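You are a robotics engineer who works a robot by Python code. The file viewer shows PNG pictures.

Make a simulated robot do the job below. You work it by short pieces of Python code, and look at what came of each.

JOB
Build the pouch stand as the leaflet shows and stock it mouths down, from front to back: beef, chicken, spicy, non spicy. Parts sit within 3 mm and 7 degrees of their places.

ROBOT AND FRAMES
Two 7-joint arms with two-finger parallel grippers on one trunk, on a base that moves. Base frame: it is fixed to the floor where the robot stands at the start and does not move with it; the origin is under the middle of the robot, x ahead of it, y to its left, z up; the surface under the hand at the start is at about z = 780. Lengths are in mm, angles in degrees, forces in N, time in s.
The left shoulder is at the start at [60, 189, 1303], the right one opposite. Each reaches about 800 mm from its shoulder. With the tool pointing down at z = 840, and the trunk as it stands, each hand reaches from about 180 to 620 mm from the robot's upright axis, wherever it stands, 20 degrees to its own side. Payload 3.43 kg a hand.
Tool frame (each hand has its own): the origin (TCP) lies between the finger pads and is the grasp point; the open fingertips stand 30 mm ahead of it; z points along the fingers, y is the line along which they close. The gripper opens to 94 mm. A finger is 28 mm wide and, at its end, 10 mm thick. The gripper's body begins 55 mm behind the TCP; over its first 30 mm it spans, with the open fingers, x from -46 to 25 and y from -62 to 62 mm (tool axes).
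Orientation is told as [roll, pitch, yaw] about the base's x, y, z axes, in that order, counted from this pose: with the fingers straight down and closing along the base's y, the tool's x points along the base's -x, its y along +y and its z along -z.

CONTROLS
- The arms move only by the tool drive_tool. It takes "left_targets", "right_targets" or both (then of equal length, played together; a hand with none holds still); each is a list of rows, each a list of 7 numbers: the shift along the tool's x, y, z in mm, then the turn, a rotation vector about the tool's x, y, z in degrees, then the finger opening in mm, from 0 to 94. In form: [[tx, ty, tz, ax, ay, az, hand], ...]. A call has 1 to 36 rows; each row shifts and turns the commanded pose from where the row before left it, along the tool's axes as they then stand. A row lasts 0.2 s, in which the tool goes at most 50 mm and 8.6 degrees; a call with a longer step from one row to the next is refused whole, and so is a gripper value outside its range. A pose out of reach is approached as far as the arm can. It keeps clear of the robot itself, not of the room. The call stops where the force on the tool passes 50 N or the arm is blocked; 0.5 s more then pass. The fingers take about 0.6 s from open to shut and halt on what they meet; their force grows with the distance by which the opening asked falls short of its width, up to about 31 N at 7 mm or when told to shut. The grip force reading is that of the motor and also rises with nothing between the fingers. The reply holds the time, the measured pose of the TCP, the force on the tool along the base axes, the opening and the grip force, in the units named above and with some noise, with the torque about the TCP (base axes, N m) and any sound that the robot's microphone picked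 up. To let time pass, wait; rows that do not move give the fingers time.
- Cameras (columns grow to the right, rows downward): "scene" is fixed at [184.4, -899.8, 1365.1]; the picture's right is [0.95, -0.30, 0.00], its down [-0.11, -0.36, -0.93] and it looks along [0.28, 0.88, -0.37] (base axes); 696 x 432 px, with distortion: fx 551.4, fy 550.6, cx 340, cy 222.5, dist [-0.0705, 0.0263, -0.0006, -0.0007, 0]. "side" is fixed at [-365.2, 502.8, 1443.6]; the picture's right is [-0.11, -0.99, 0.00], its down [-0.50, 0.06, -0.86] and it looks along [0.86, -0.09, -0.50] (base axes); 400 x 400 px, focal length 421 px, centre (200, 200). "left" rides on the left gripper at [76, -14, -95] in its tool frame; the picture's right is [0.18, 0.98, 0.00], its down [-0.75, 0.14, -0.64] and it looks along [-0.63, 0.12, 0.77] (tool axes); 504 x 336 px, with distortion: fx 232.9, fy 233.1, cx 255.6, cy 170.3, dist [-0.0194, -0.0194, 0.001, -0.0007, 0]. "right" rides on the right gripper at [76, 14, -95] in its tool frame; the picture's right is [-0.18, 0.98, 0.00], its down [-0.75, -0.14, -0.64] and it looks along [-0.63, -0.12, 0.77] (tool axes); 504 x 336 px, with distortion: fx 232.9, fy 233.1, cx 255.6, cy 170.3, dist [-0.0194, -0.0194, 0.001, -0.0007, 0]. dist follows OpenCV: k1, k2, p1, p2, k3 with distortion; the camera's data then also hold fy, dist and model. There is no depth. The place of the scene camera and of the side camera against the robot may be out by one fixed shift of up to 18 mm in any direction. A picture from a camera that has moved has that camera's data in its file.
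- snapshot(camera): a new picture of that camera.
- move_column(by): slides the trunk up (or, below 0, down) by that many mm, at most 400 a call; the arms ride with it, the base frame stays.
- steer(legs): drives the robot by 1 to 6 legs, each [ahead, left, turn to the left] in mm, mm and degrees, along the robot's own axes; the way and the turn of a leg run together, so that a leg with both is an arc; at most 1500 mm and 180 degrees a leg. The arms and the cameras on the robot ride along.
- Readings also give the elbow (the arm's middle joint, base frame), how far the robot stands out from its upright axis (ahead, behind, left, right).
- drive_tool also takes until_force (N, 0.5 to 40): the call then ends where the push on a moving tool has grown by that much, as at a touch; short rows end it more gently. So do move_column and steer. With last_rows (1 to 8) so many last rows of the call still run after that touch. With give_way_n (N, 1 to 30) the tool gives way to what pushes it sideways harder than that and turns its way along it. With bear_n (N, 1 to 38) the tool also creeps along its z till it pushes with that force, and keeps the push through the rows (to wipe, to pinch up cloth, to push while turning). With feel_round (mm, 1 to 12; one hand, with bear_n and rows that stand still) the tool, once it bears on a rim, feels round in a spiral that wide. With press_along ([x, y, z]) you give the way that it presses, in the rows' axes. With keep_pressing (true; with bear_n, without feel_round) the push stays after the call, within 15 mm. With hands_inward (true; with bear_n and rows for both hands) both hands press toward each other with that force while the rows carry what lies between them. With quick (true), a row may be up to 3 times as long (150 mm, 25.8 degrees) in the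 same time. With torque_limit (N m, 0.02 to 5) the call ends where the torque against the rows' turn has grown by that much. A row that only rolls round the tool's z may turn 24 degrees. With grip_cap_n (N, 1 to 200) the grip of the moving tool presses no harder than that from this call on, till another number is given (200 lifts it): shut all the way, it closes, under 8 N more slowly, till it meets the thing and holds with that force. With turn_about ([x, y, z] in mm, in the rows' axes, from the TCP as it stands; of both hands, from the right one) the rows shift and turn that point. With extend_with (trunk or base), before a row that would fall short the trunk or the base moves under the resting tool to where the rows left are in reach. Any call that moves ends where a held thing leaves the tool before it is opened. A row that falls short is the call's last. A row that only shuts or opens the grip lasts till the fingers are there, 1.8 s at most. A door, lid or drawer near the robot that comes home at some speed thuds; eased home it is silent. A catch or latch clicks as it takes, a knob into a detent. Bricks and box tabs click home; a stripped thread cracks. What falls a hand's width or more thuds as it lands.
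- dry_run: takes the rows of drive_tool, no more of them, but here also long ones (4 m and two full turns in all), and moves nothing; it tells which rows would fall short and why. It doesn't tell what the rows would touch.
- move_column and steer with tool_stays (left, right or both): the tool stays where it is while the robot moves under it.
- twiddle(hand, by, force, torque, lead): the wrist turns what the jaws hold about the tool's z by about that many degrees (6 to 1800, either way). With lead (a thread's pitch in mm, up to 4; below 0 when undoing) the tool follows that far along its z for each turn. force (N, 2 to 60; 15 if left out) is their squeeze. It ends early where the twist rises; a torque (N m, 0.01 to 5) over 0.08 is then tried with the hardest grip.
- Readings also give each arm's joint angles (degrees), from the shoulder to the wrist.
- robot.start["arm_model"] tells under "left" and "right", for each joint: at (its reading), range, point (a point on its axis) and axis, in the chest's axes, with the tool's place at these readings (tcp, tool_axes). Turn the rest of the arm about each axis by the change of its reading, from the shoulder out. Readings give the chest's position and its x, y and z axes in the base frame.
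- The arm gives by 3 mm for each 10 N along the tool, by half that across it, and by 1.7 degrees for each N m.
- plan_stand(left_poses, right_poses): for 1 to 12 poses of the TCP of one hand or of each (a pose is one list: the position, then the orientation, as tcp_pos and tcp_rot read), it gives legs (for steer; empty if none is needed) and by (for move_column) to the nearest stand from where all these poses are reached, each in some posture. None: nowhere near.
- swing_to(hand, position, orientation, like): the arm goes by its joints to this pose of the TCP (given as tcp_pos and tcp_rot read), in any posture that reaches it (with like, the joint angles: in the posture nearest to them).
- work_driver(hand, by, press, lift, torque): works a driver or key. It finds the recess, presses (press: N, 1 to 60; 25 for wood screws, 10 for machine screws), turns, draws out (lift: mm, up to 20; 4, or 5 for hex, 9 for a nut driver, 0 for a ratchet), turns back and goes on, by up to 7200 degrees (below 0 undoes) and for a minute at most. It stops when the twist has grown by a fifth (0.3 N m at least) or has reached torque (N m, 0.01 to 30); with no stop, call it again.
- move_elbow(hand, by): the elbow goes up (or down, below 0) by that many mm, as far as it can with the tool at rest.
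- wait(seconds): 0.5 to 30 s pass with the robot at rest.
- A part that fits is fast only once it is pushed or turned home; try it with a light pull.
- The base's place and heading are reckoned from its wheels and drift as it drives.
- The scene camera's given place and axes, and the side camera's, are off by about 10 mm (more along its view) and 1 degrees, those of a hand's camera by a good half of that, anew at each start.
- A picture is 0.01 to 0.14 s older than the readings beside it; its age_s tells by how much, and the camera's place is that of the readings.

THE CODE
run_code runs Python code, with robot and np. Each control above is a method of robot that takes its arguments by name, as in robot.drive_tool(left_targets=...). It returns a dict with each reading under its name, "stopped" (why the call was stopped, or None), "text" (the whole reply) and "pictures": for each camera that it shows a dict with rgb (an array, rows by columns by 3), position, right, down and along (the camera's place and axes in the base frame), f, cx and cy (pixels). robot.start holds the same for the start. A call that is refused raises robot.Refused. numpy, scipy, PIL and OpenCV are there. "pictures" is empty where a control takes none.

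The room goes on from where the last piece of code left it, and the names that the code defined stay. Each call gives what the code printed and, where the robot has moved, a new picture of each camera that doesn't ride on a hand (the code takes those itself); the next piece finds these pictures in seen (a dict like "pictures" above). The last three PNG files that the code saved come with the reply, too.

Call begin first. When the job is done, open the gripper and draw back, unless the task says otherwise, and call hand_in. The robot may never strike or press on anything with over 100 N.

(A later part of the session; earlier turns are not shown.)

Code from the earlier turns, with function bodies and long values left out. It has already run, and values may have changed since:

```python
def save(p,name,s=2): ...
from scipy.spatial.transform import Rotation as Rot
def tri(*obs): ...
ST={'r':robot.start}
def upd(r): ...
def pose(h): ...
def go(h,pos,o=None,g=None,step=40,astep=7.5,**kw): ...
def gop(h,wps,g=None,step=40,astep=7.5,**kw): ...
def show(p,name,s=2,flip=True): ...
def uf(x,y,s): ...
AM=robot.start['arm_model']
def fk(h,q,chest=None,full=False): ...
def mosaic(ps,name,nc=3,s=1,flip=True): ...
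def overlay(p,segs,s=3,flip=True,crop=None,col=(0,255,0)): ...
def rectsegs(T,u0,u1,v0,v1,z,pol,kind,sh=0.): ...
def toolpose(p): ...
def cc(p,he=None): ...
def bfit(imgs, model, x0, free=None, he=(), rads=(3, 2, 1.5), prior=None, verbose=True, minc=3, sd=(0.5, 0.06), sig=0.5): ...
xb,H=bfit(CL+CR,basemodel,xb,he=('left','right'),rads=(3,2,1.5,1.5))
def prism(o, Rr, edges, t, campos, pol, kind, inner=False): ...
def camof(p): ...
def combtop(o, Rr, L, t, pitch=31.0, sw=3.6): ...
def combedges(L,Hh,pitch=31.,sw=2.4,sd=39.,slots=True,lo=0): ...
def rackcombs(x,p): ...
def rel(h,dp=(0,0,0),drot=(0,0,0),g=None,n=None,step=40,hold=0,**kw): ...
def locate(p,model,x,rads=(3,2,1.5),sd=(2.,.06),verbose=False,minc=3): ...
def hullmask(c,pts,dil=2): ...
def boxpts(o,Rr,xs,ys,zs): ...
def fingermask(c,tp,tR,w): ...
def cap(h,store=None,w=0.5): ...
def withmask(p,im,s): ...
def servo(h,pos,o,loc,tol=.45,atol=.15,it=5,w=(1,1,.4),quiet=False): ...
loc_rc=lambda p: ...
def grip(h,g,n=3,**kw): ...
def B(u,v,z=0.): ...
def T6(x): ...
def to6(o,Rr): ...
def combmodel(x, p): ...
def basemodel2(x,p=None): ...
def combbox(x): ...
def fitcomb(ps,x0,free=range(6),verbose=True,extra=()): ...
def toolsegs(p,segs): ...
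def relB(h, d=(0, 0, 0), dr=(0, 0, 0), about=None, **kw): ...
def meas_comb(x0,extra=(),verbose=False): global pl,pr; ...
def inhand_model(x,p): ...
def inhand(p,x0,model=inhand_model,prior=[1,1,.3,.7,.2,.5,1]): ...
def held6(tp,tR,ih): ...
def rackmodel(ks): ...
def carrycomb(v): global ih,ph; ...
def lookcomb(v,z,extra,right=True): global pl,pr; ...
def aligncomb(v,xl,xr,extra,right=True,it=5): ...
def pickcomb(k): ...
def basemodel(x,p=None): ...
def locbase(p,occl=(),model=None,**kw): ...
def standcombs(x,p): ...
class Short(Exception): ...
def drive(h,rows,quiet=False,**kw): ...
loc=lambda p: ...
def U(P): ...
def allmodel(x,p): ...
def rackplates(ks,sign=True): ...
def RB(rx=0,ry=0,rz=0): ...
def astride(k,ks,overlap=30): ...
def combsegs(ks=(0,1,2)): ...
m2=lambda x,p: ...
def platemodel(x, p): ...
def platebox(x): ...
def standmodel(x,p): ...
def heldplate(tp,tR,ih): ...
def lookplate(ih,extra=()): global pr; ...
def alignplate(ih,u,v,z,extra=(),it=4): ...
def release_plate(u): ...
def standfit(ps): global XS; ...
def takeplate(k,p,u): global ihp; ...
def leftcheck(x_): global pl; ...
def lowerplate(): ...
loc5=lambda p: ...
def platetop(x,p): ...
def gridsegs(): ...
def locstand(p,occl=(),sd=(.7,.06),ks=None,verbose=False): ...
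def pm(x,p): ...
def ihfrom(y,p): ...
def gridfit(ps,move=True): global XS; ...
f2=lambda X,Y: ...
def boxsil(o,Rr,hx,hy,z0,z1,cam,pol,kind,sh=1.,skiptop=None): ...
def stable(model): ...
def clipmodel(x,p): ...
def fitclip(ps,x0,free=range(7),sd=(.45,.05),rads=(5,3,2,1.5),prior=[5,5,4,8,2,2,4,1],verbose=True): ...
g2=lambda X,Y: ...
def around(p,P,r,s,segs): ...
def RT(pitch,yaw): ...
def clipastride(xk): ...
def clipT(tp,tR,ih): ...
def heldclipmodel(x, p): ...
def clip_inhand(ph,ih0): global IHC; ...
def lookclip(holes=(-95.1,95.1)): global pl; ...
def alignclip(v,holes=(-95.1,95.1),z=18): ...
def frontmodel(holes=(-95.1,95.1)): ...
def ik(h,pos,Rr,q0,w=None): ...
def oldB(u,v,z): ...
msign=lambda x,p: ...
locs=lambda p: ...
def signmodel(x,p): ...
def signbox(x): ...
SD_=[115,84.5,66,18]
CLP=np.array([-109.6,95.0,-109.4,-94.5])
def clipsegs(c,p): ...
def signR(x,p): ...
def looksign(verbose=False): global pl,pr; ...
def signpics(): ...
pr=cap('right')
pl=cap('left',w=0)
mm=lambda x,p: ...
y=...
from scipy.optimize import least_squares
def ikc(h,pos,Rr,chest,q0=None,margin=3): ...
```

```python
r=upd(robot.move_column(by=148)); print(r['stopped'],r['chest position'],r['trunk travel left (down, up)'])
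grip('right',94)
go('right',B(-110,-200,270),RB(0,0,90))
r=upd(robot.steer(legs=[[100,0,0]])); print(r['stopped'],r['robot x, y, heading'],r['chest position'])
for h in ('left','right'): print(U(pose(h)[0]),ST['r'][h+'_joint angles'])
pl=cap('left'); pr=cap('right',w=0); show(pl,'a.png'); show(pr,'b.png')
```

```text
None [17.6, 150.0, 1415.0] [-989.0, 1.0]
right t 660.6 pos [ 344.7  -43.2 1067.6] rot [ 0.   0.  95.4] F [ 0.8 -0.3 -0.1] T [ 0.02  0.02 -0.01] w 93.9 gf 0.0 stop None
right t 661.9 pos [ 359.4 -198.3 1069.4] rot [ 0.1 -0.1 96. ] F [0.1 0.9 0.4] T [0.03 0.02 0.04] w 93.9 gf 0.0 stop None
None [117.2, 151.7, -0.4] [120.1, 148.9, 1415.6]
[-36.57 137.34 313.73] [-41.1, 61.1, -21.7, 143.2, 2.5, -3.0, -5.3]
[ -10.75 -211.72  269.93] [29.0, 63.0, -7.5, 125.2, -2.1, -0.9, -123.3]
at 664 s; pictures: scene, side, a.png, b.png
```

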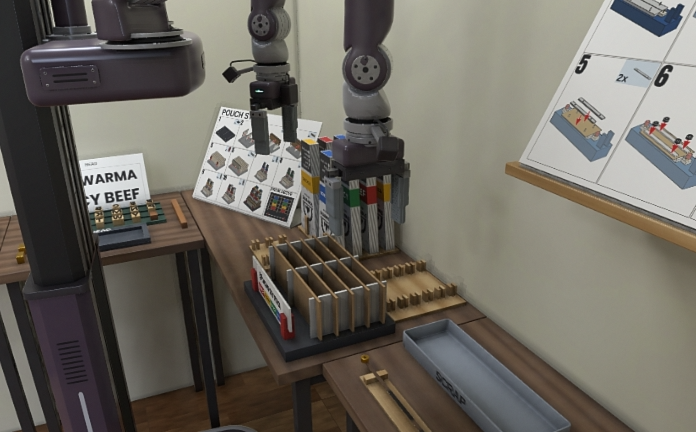

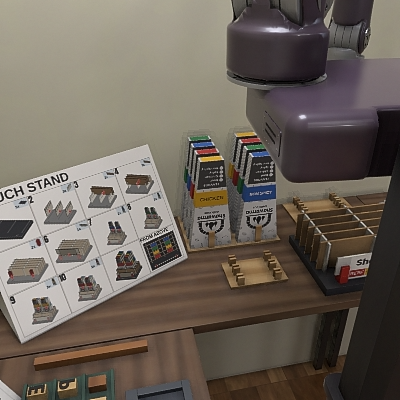

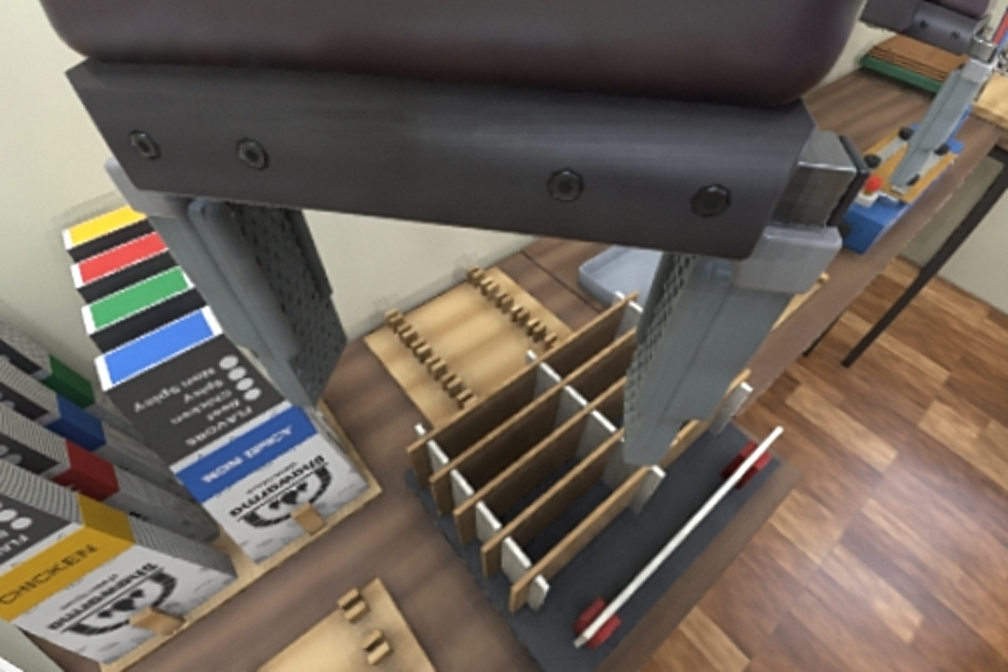

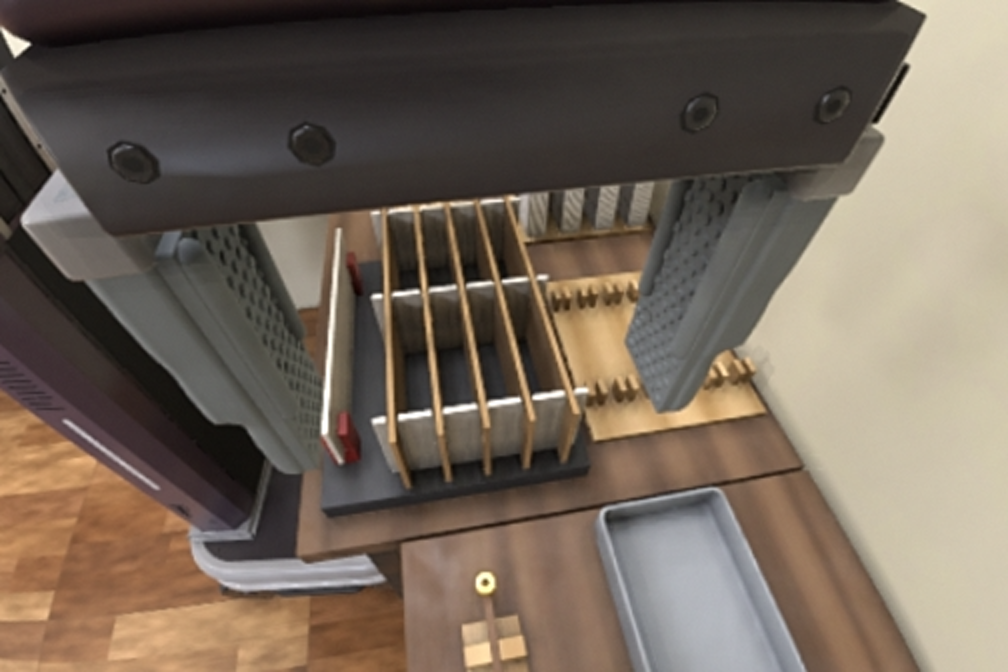

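```python
PV=[pl,pr]
go('left',B(0,40,300),RT(0,0)); cap('left',PV)
go('left',B(60,130,310),RT(0,20)); cap('left',PV)
go('left',B(90,225,300),RT(0,0)); cap('left',PV)
go('left',B(170,225,300),RT(0,0)); cap('left',PV)
go('left',B(170,348,300),RT(0,0)); cap('left',PV)
go('left',B(70,348,290),RT(0,0)); cap('left',PV)
go('left',B(20,290,230),RT(0,0)); cap('left',PV)
print(ST['r']['left_joint angles'])
mosaic(PV[2:6],'a.png',2,1.5); mosaic(PV[6:],'b.png',2,1.5)
x,mm=gridfit(PV[:4])
```

```text
left t 665.9 pos [ 444.5   53.  1100.9] rot [0.3 0.  6.2] F [-0.6 -0.1 -0.2] T [0.   0.01 0.  ] w 93.8 gf 0.1 stop None
left t 667.5 pos [ 492.8  147.  1111.7] rot [-0.4  0.1 26.1] F [0.7 0.1 0.1] T [-0.01  0.02 -0.01] w 93.8 gf 0.2 stop None
left t 669.0 pos [ 517.1  247.8 1098.7] rot [-0.3  0.1  5.8] F [-0.6 -0.7  1. ] T [-0.04 -0.02 -0.03] w 93.8 gf 0.1 stop None
left t 670.8 pos [ 594.5  252.7 1099.5] rot [0.2 0.  6.4] F [-0.8  0.1  0.3] T [0.05 0.04 0.01] w 93.8 gf 0.1 stop None
left t 673.3 pos [ 582.6  376.  1101.9] rot [0.  0.  5.9] F [ 0.  -0.3  0.2] T [-0.01 -0.01 -0.02] w 93.8 gf 0.1 stop None
left t 674.9 pos [ 482.3  367.3 1090. ] rot [ 0.  -0.1  5.9] F [-0.5 -0.3  0.4] T [ 0.02 -0.03  0.01] w 93.8 gf 0.1 stop None
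left t 676.5 pos [ 437.8  302.7 1030.8] rot [ 0.  -0.1  5.9] F [-0.6 -0.3 -0.7] T [-0.05 -0.02  0.  ] w 93.8 gf 0.1 stop None
[-7.4, 67.8, -1.0, 130.1, -0.2, -17.0, 13.8]
 n [330, 329, 529, 122] mad [0.52 0.58 0.36 0.3 ]
 x [ 449.28   12.02  801.08    5.96   -0.05  117.11   -0.     -0.21   -0.17 -117.43   80.64   61.54   -0.24   80.19   30.65   -0.16   81.     -0.19
   -0.26   81.43  -31.19    0.02   80.87  -62.33   -0.21   80.11]
 sd [0.33 0.47 0.26 0.04 0.24 0.4  0.24 0.39 0.25 0.41 0.26 0.28 0.48 0.63 0.26 0.48 0.68 0.24 0.52 0.74 0.21 0.6  0.87 0.18 0.61 0.88]
[ 0.86 -1.08  0.21  0.  ]
[  -0.05  117.11   -0.     -0.21   -0.17 -117.43   80.64]
[[ 61.54  -0.24  80.19]
 [ 30.65  -0.16  81.  ]
 [ -0.19  -0.26  81.43]
 [-31.19   0.02  80.87]
 [-62.33  -0.21  80.11]]
at 677 s; pictures: scene, side, a.png, b.png
```

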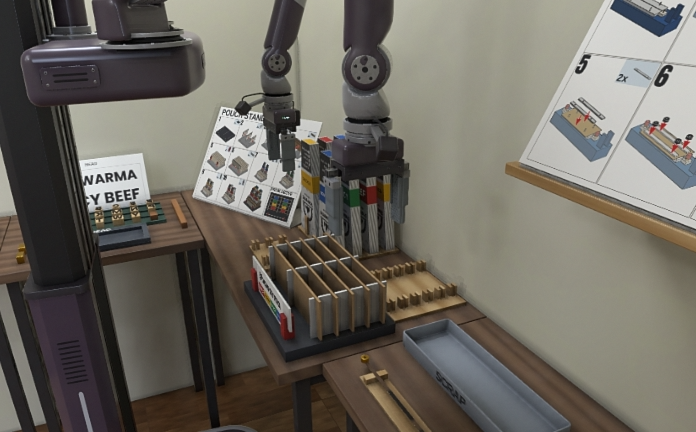

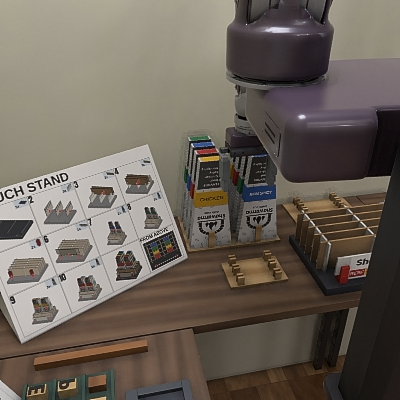

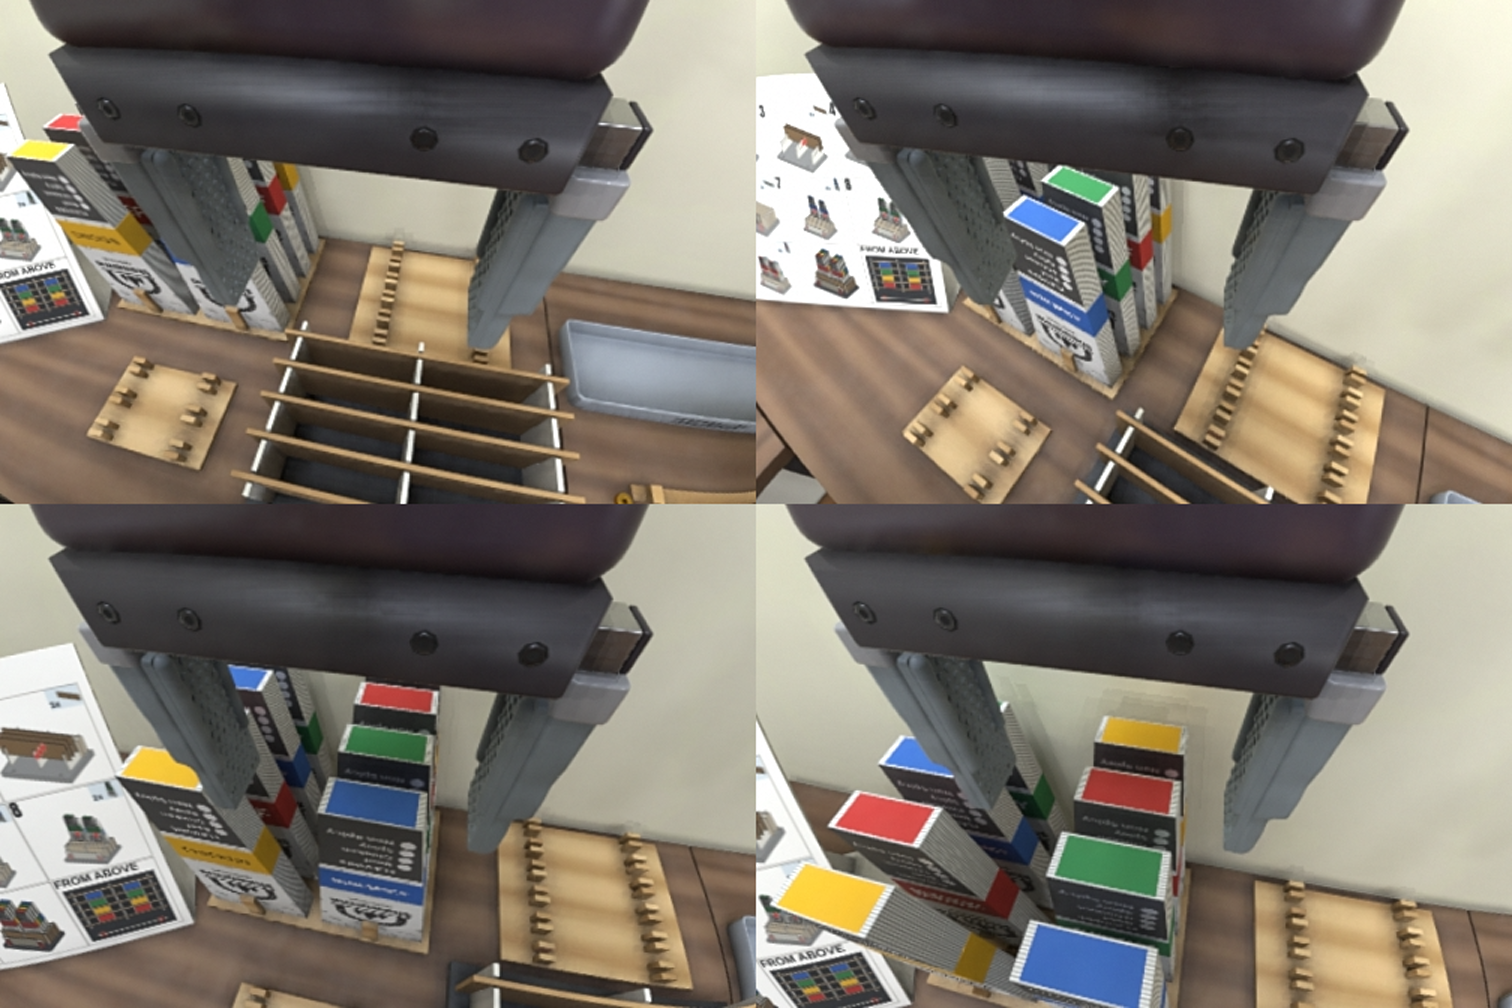

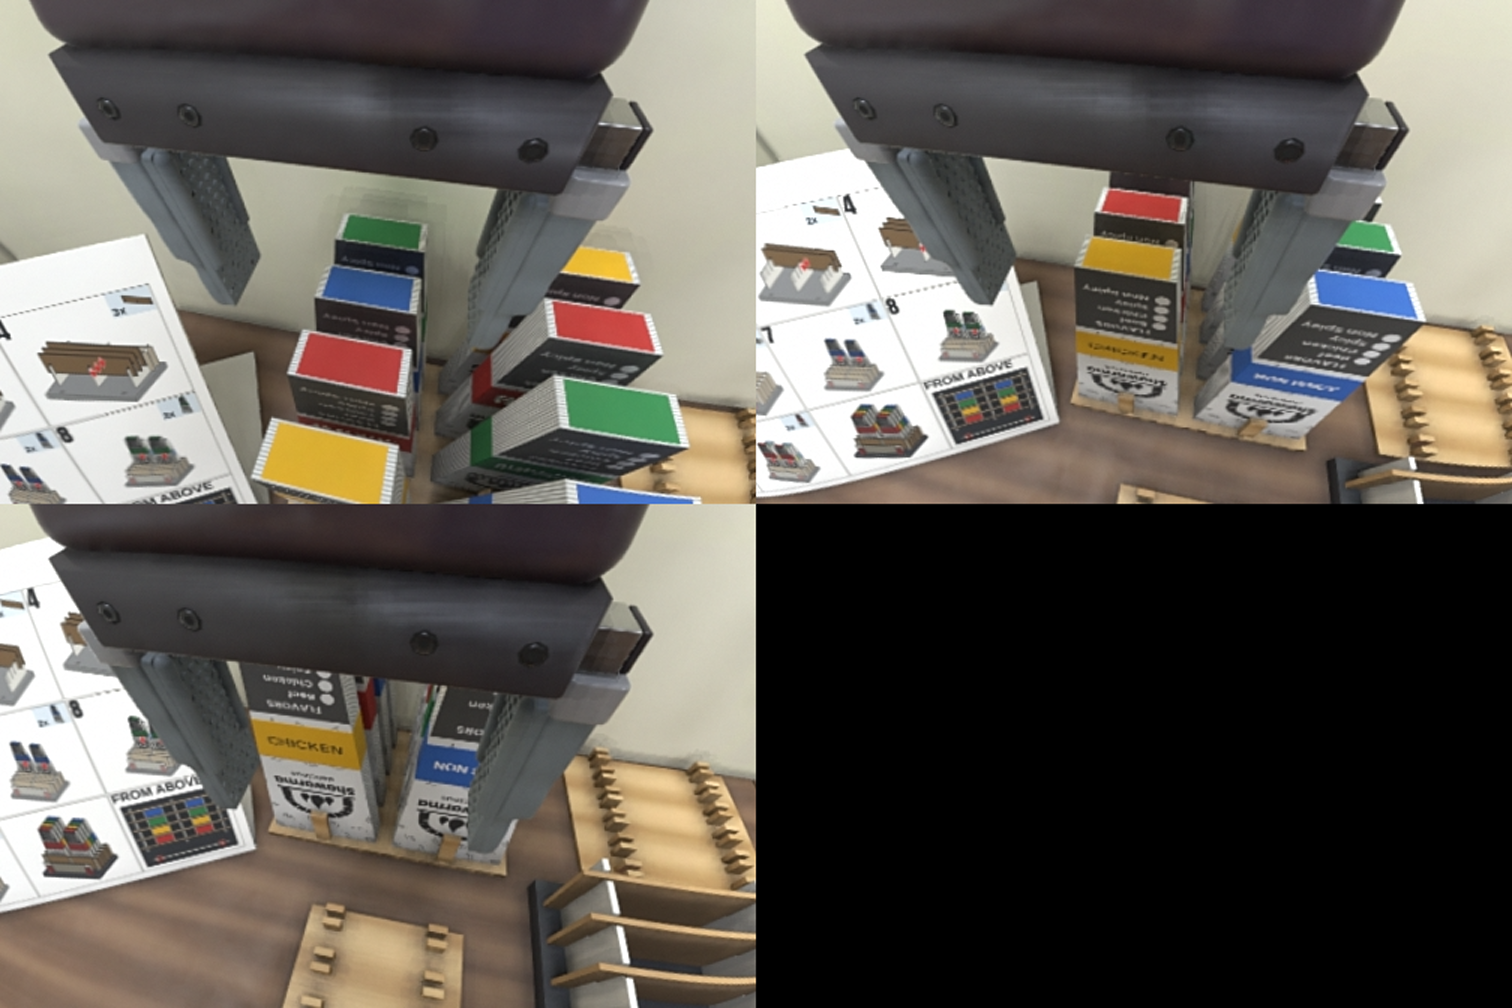

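```python
xb[:2]=x[:2]; xb[3]=x[3]
show(PV[5],'a.png',3); show(PV[4],'b.png',3); show(PV[8],'c.png',3)
```

```text
at 677 s; pictures: a.png, b.png, c.png
```

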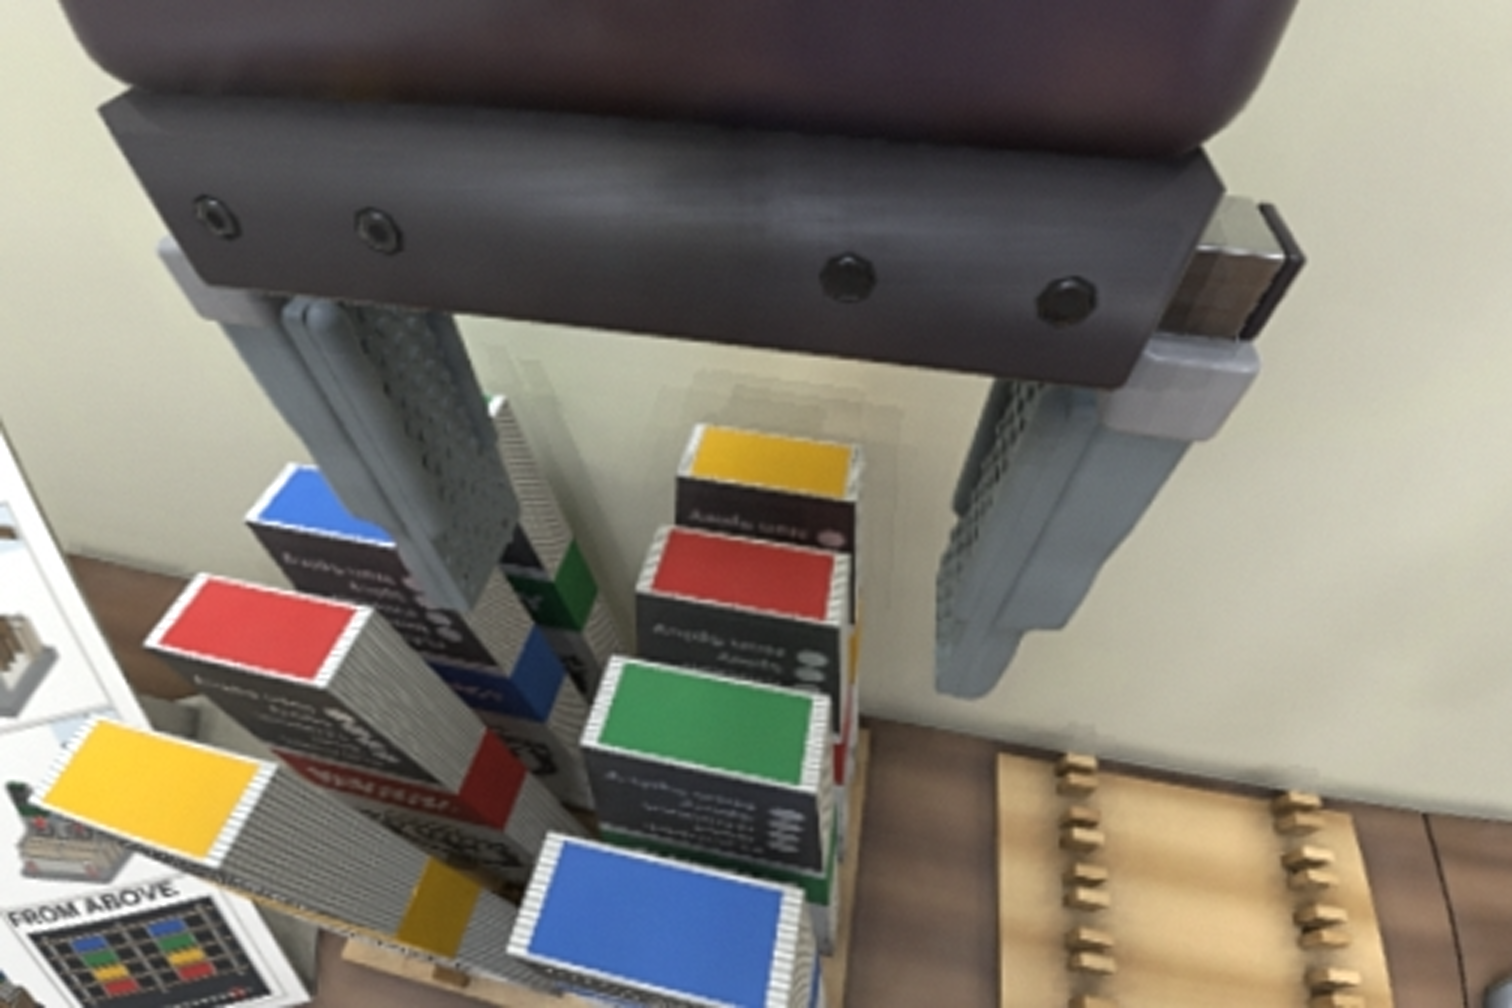

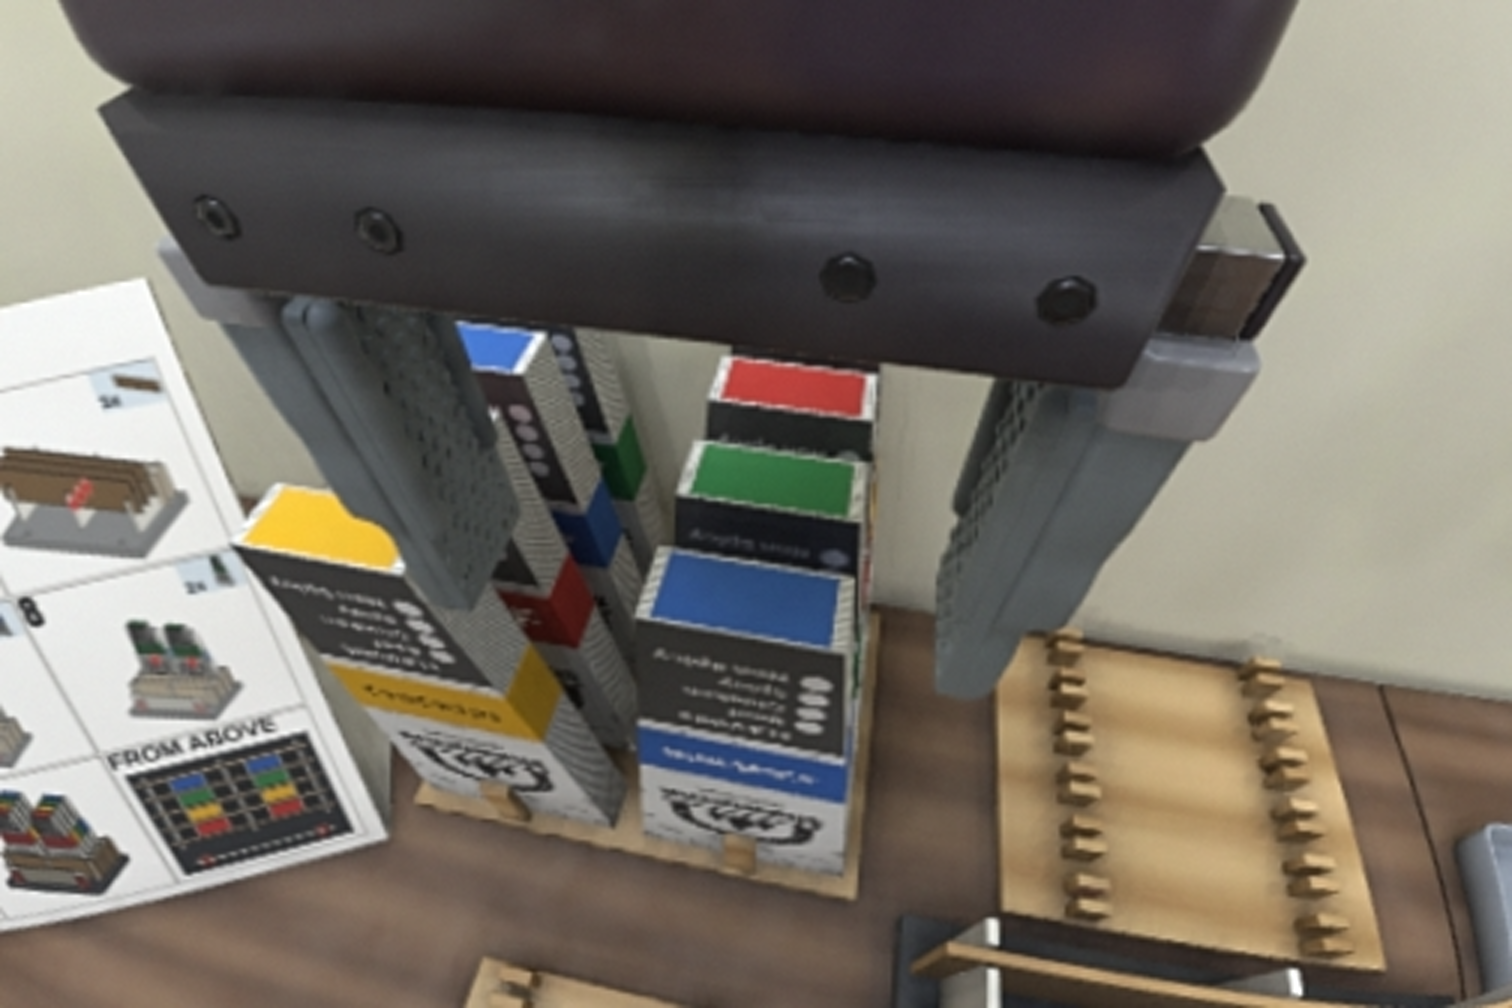

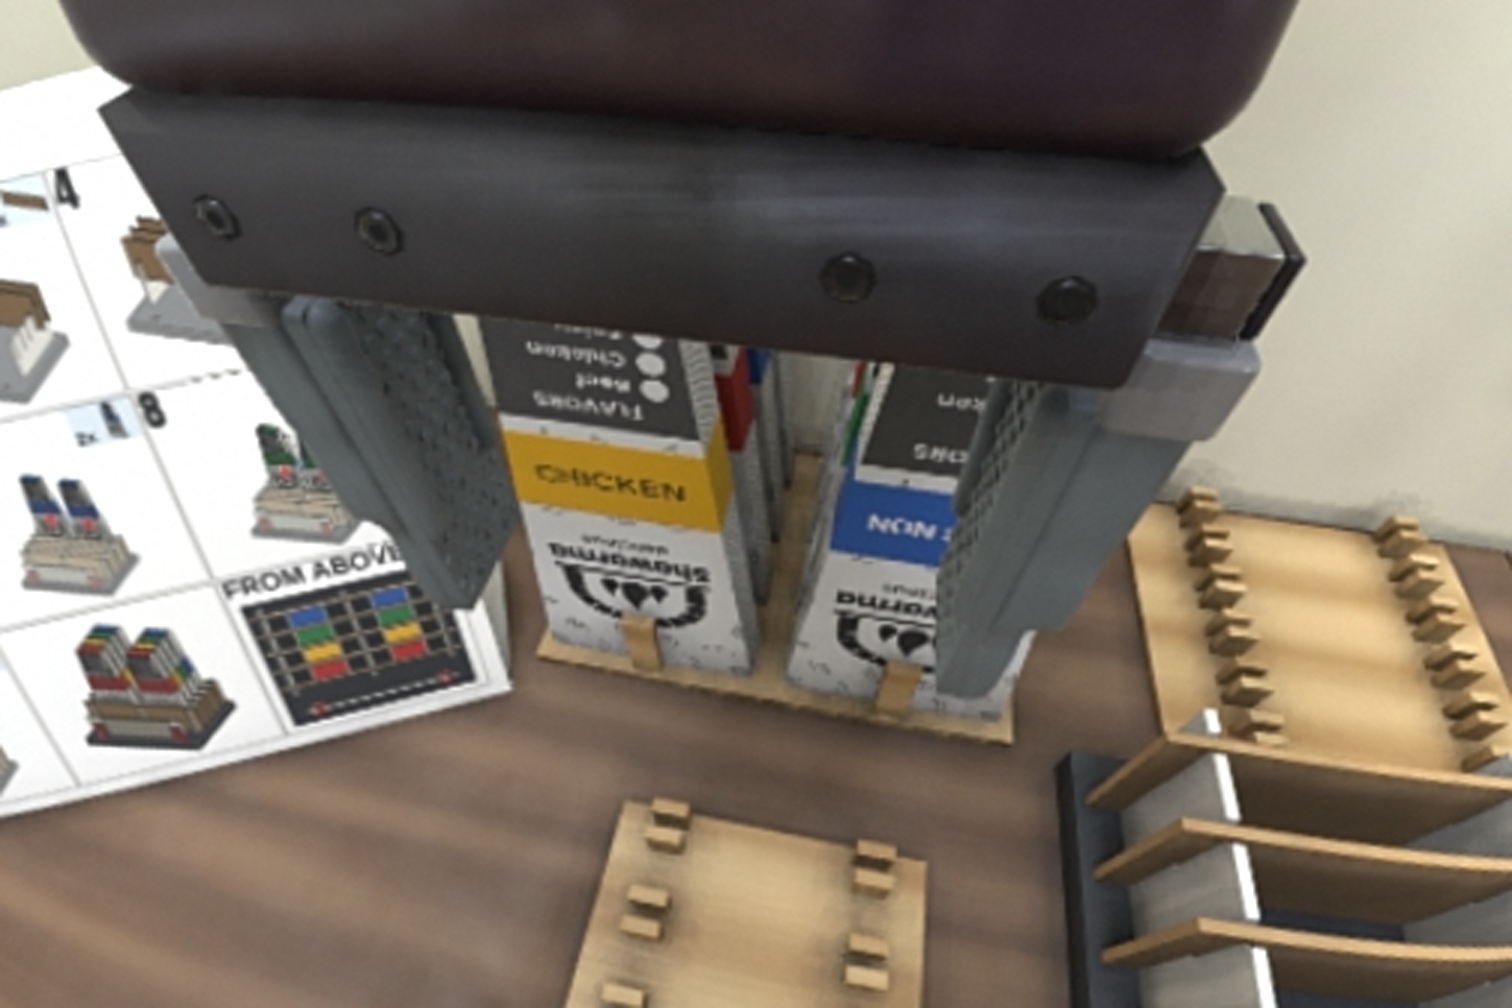

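```python
def T2(*o): 
    P,e=tri(*[(cc(p),uf(a,b,3)) for p,a,b in o]); return U(P).round(1),e
print('green patch',T2((PV[5],623,663),(PV[4],708,447)),T2((PV[5],815,696),(PV[4],853,464)),T2((PV[5],799,783),(PV[4],848,517)),T2((PV[5],598,742),(PV[4],691,494)))
print('green top',T2((PV[5],610,657),(PV[4],697,441)),T2((PV[5],831,693),(PV[4],867,461)),T2((PV[5],817,791),(PV[4],862,523)),T2((PV[5],581,744),(PV[4],677,497)))
print('L0 bottom',T2((PV[8],752,676),(PV[4],614,826)),'R0 bottom',T2((PV[8],787,681),(PV[4],644,835)),T2((PV[8],1003,722),(PV[4],843,875)))
print('L0 band',T2((PV[8],707,457),(PV[4],506,699)),T2((PV[8],720,533),(PV[4],542,742)),T2((PV[8],501,431),(PV[4],329,667)),T2((PV[8],521,502),(PV[4],372,709)))
```

```text
green patch (array([166.1, 246.9, 231. ]), [0.5, 0.5]) (array([166.9, 198.3, 231.2]), [0.7, 0.7]) (array([145.1, 198.5, 231.2]), [0.1, 0.1]) (array([145.1, 246.9, 231.2]), [0.0, 0.0])
green top (array([166.2, 250.3, 232.9]), [0.3, 0.3]) (array([167.8, 194.3, 232.5]), [0.5, 0.5]) (array([144.5, 194.1, 230.1]), [0.0, 0.0]) (array([144.3, 251.4, 229.7]), [0.1, 0.1])
L0 bottom (array([100.4, 293.9,  -9.2]), [0.6, 0.6]) R0 bottom (array([ 97.7, 275.4,  -2. ]), [0.5, 0.5]) (array([ 98.4, 168.7,  -5.9]), [1.4, 1.4])
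L0 band (array([ 99.4, 310.2, 153.8]), [0.2, 0.2]) (array([100.2, 307. , 110.4]), [0.1, 0.1]) (array([ 99. , 384.6, 151.9]), [0.8, 0.8]) (array([100.6, 387.9, 108.6]), [2.0, 2.0])
at 677 s; pictures: none, as the robot has not moved
```

```python
def chan(p,kind):
    key='_'+kind
    if key not in p:
        f=p['rgb'].astype(float)
        p[key]={'g':lambda:f.mean(2),'rb':lambda:f[...,0]-f[...,2],'b':lambda:f[...,2],'rg':lambda:f[...,0]-f[...,1],
                'mn':lambda:f.min(2),'s':lambda:f.max(2)-f.min(2),'br':lambda:f[...,2]-f[...,0],'gr':lambda:f[...,1]-f[...,0]}[kind]()
    return p[key]
NAMES=['R0','R1','R2','R3','L0','L1','L2','L3']; COL=dict(zip(NAMES,['blue','green','red','yellow','yellow','red','blue','green']))
# pouch frame: origin top centre; dims: patch hu,hv; half thickness, top half width, bottom half width, height, band top, band bottom (depths)
PD=np.array([10.7,24.3,12,28.5,54.,240,78,121.])
def ppts(y,d=None,gr=0):
    d=PD if d is None else d; o,Rr=T6(y)
    return [o+Rr@np.array([a*(d[2]+gr),b*(w+gr),z]) for a in(-1,1) for b in(-1,1) for z in np.linspace(0,-d[5],9) for w in [d[3]+(d[4]-d[3])*-z/d[5]]]
def topsegs(y,d=None):
    d=PD if d is None else d; T=T6(y)
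    return rectsegs(T,-d[0],d[0],-d[1],d[1],0,1,'s',1.5)
def wire(y,d=None):
    d=PD if d is None else d; o,Rr=T6(y); sg=[]; W=lambda z:d[3]+(d[4]-d[3])*z/d[5]; f=lambda a,b,z:o+Rr@np.array([a*d[2],b*W(z),-z])
    for z in (0,d[6],d[7],d[5]):
        c=[f(-1,-1,z),f(-1,1,z),f(1,1,z),f(1,-1,z)]; sg+=[(c[i],c[(i+1)%4]) for i in (range(4) if z==0 else (0,1,3))]
    return sg+[(f(a,b,0),f(a,b,d[5])) for a in(-1,1) for b in(-1,1)]
def mm(x,p):
    sg=[]; d=PD.copy(); d[:2]=x[-2:]
    for k in range(8): sg+=topsegs(np.r_[x[3*k:3*k+2],x[-3],0,0,x[3*k+2]],d)
    return sg
x0=np.r_[np.array([[111.5+43*(k%4),222.7 if k<4 else 347,0] for k in range(8)]).ravel(),231,10.7,24.3]
for p in PV: p.pop('d',None)
ims=[PV[i] for i in (0,3,4,5,6,7)]
x=bfit(ims,mm,x0,rads=(7,5,3,2),prior=[4,4,2]*8+[3,2,2],minc=8,sd=(.6,.06))
print(x[:24].reshape(8,3),[p['d'][:3] for p in ims])
PO={n:np.r_[x[3*k:3*k+2],x[-3],0,0,x[3*k+2]] for k,n in enumerate(NAMES)}; PD[:2]=x[-2:]
mosaic([overlay(p,mm(x,p),2) for p in ims[2:]],'a.png',2,.8)
save(overlay(PV[8],wire(PO['L0'])+wire(PO['R0']),3),'b.png',1)
```

```text
n [80, 41, 106, 234, 266, 107] mad [0.08 0.15 0.13 0.11 0.09 0.09]
 x [111.58 223.15  -0.27 155.46 222.9   -0.35 199.35 222.59  -0.4  243.15 222.36  -0.41 112.15 348.96  -0.27 156.09 348.67  -0.21 199.95 348.43  -0.33
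 243.79 348.42  -0.21 232.04  10.79  24.31]
 sd [0.32 0.26 0.16 0.4  0.27 0.18 0.49 0.28 0.26 0.6  0.31 0.45 0.33 0.39 0.17 0.4  0.39 0.22 0.5  0.41 0.38 0.63 0.49 0.74 0.46 0.03 0.07]
[[111.58 223.15  -0.27]
 [155.46 222.9   -0.35]
 [199.35 222.59  -0.4 ]
 [243.15 222.36  -0.41]
 [112.15 348.96  -0.27]
 [156.09 348.67  -0.21]
 [199.95 348.43  -0.33]
 [243.79 348.42  -0.21]] [array([ 0.41, -0.77, -0.38]), array([0.26, 0.31, 0.22]), array([ 0.02, -0.2 ,  0.09]), array([0.05, 0.32, 0.26]), array([-0.79,  0.49,  0.33]), array([-0.24, -0.33, -0.55])]
at 677 s; pictures: a.png, b.png
```

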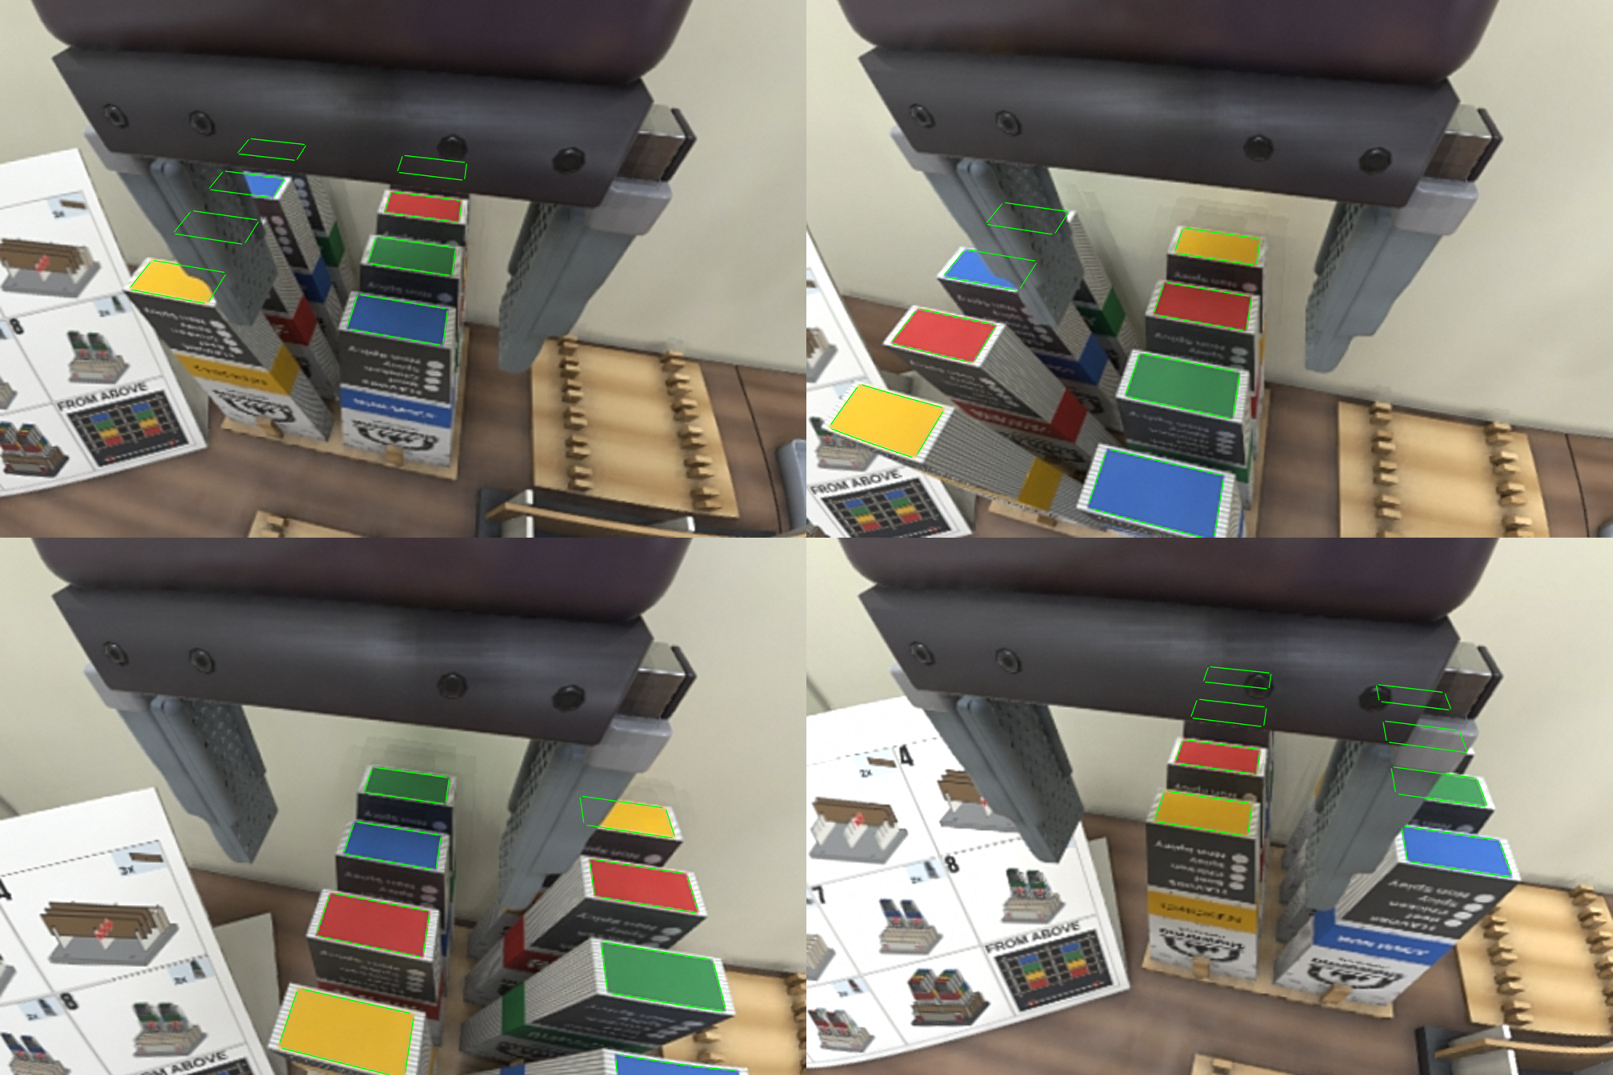

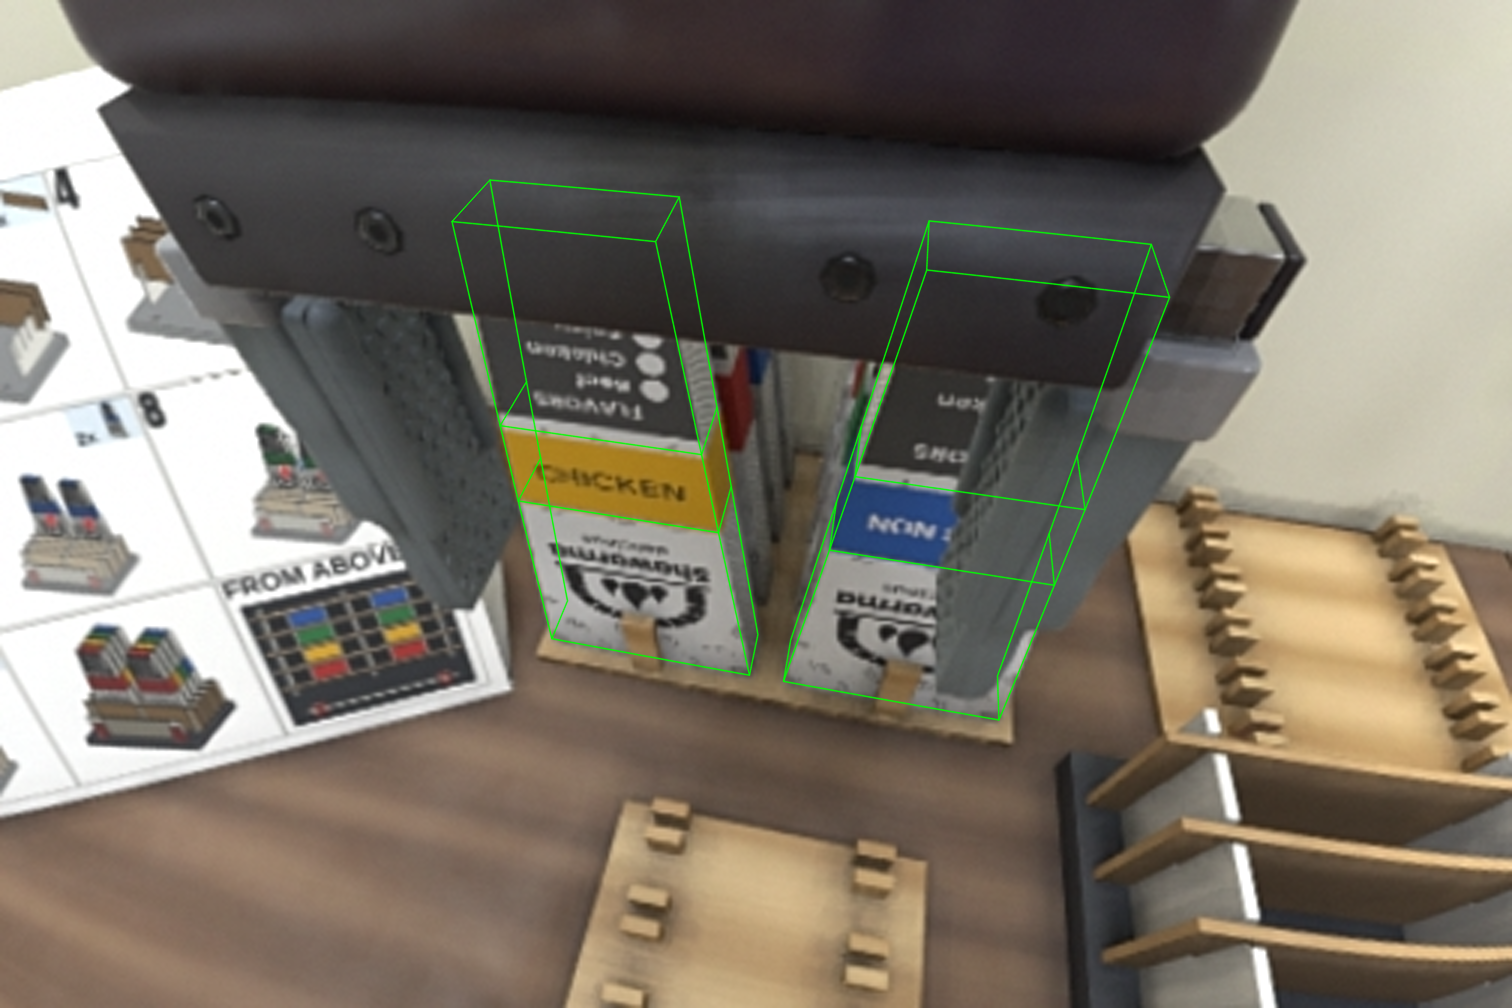

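```python
REM=list(NAMES)
def racksegs(): return sum([topsegs(PO[k]) for k in REM],[])
def locrack(p):
    r=locate(p,lambda x,p:racksegs(),xb,rads=(5,3,2),sd=(1.5,.06),minc=8); print('   d',p['d'][:3]); return r
GD=24.
def hover(n,pitch=0,du=0):
    y=PO[n]; Rr=RT(pitch,y[5]); G=B(y[0]+du,y[1],y[2]-GD); return G,Rr
G,Rr=hover('R0')
gop('left',[(B(20,290,290),RT(0,0)),(G+[0,0,75],Rr)],g=94)
p,e,er=servo('left',G+[0,0,65],Rr,locrack,tol=.8,atol=.3,it=2)
go('left',G,Rr,step=5,until_force=3)
p,e,er=servo('left',G,Rr,locrack,tol=.5,atol=.15,it=4)
save(overlay(p,racksegs()+wire(PO['R0']),3),'a.png',1)
```

```text
left t 678.5 pos [ 535.4  245.6 1085. ] rot [0.  0.  5.9] F [-0.6 -0.2 -0.4] T [-0.03  0.02  0.01] w 93.8 gf 0.1 stop None
   d [-0.82 -0.08 -0.12]
  err [  0.46  -0.1  -11.16] [ 0.04 -0.03 -0.24]
   d [ 0.13  0.79 -0.6 ]
  err [0.9  0.01 0.17] [-0.01  0.02  0.29]
   d [ 0.3   0.81 -0.68]
  err [ 0.22 -0.26 -0.01] [0.01 0.03 0.29]
left t 684.1 pos [ 537.9  245.2 1008.4] rot [0.2 0.1 5.9] F [ 0.6 -0.7 -0.4] T [ 0.02 -0.02  0.01] w 93.8 gf 0.0 stop None
   d [ 0.31 -0.03  0.18]
  err [-0.99  0.82  0.37] [-0.08 -0.14 -0.25]
   d [ 0.08  0.84 -0.95]
  err [ 0.05 -0.21 -0.04] [ 0.03  0.33 -0.25]
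   d [ 0.06  0.82 -0.98]
  err [ 0.08 -0.22 -0.02] [ 0.01  0.33 -0.26]
   d [ 0.62 -0.45 -0.6 ]
  err [ 0.34 -0.83 -0.34] [ 0.21 -0.36  0.25]
   d [ 0.65 -0.04 -0.27]
  err [0.05 0.03 0.15] [-0.08  0.14  0.27]
at 689 s; pictures: scene, side, a.png
```

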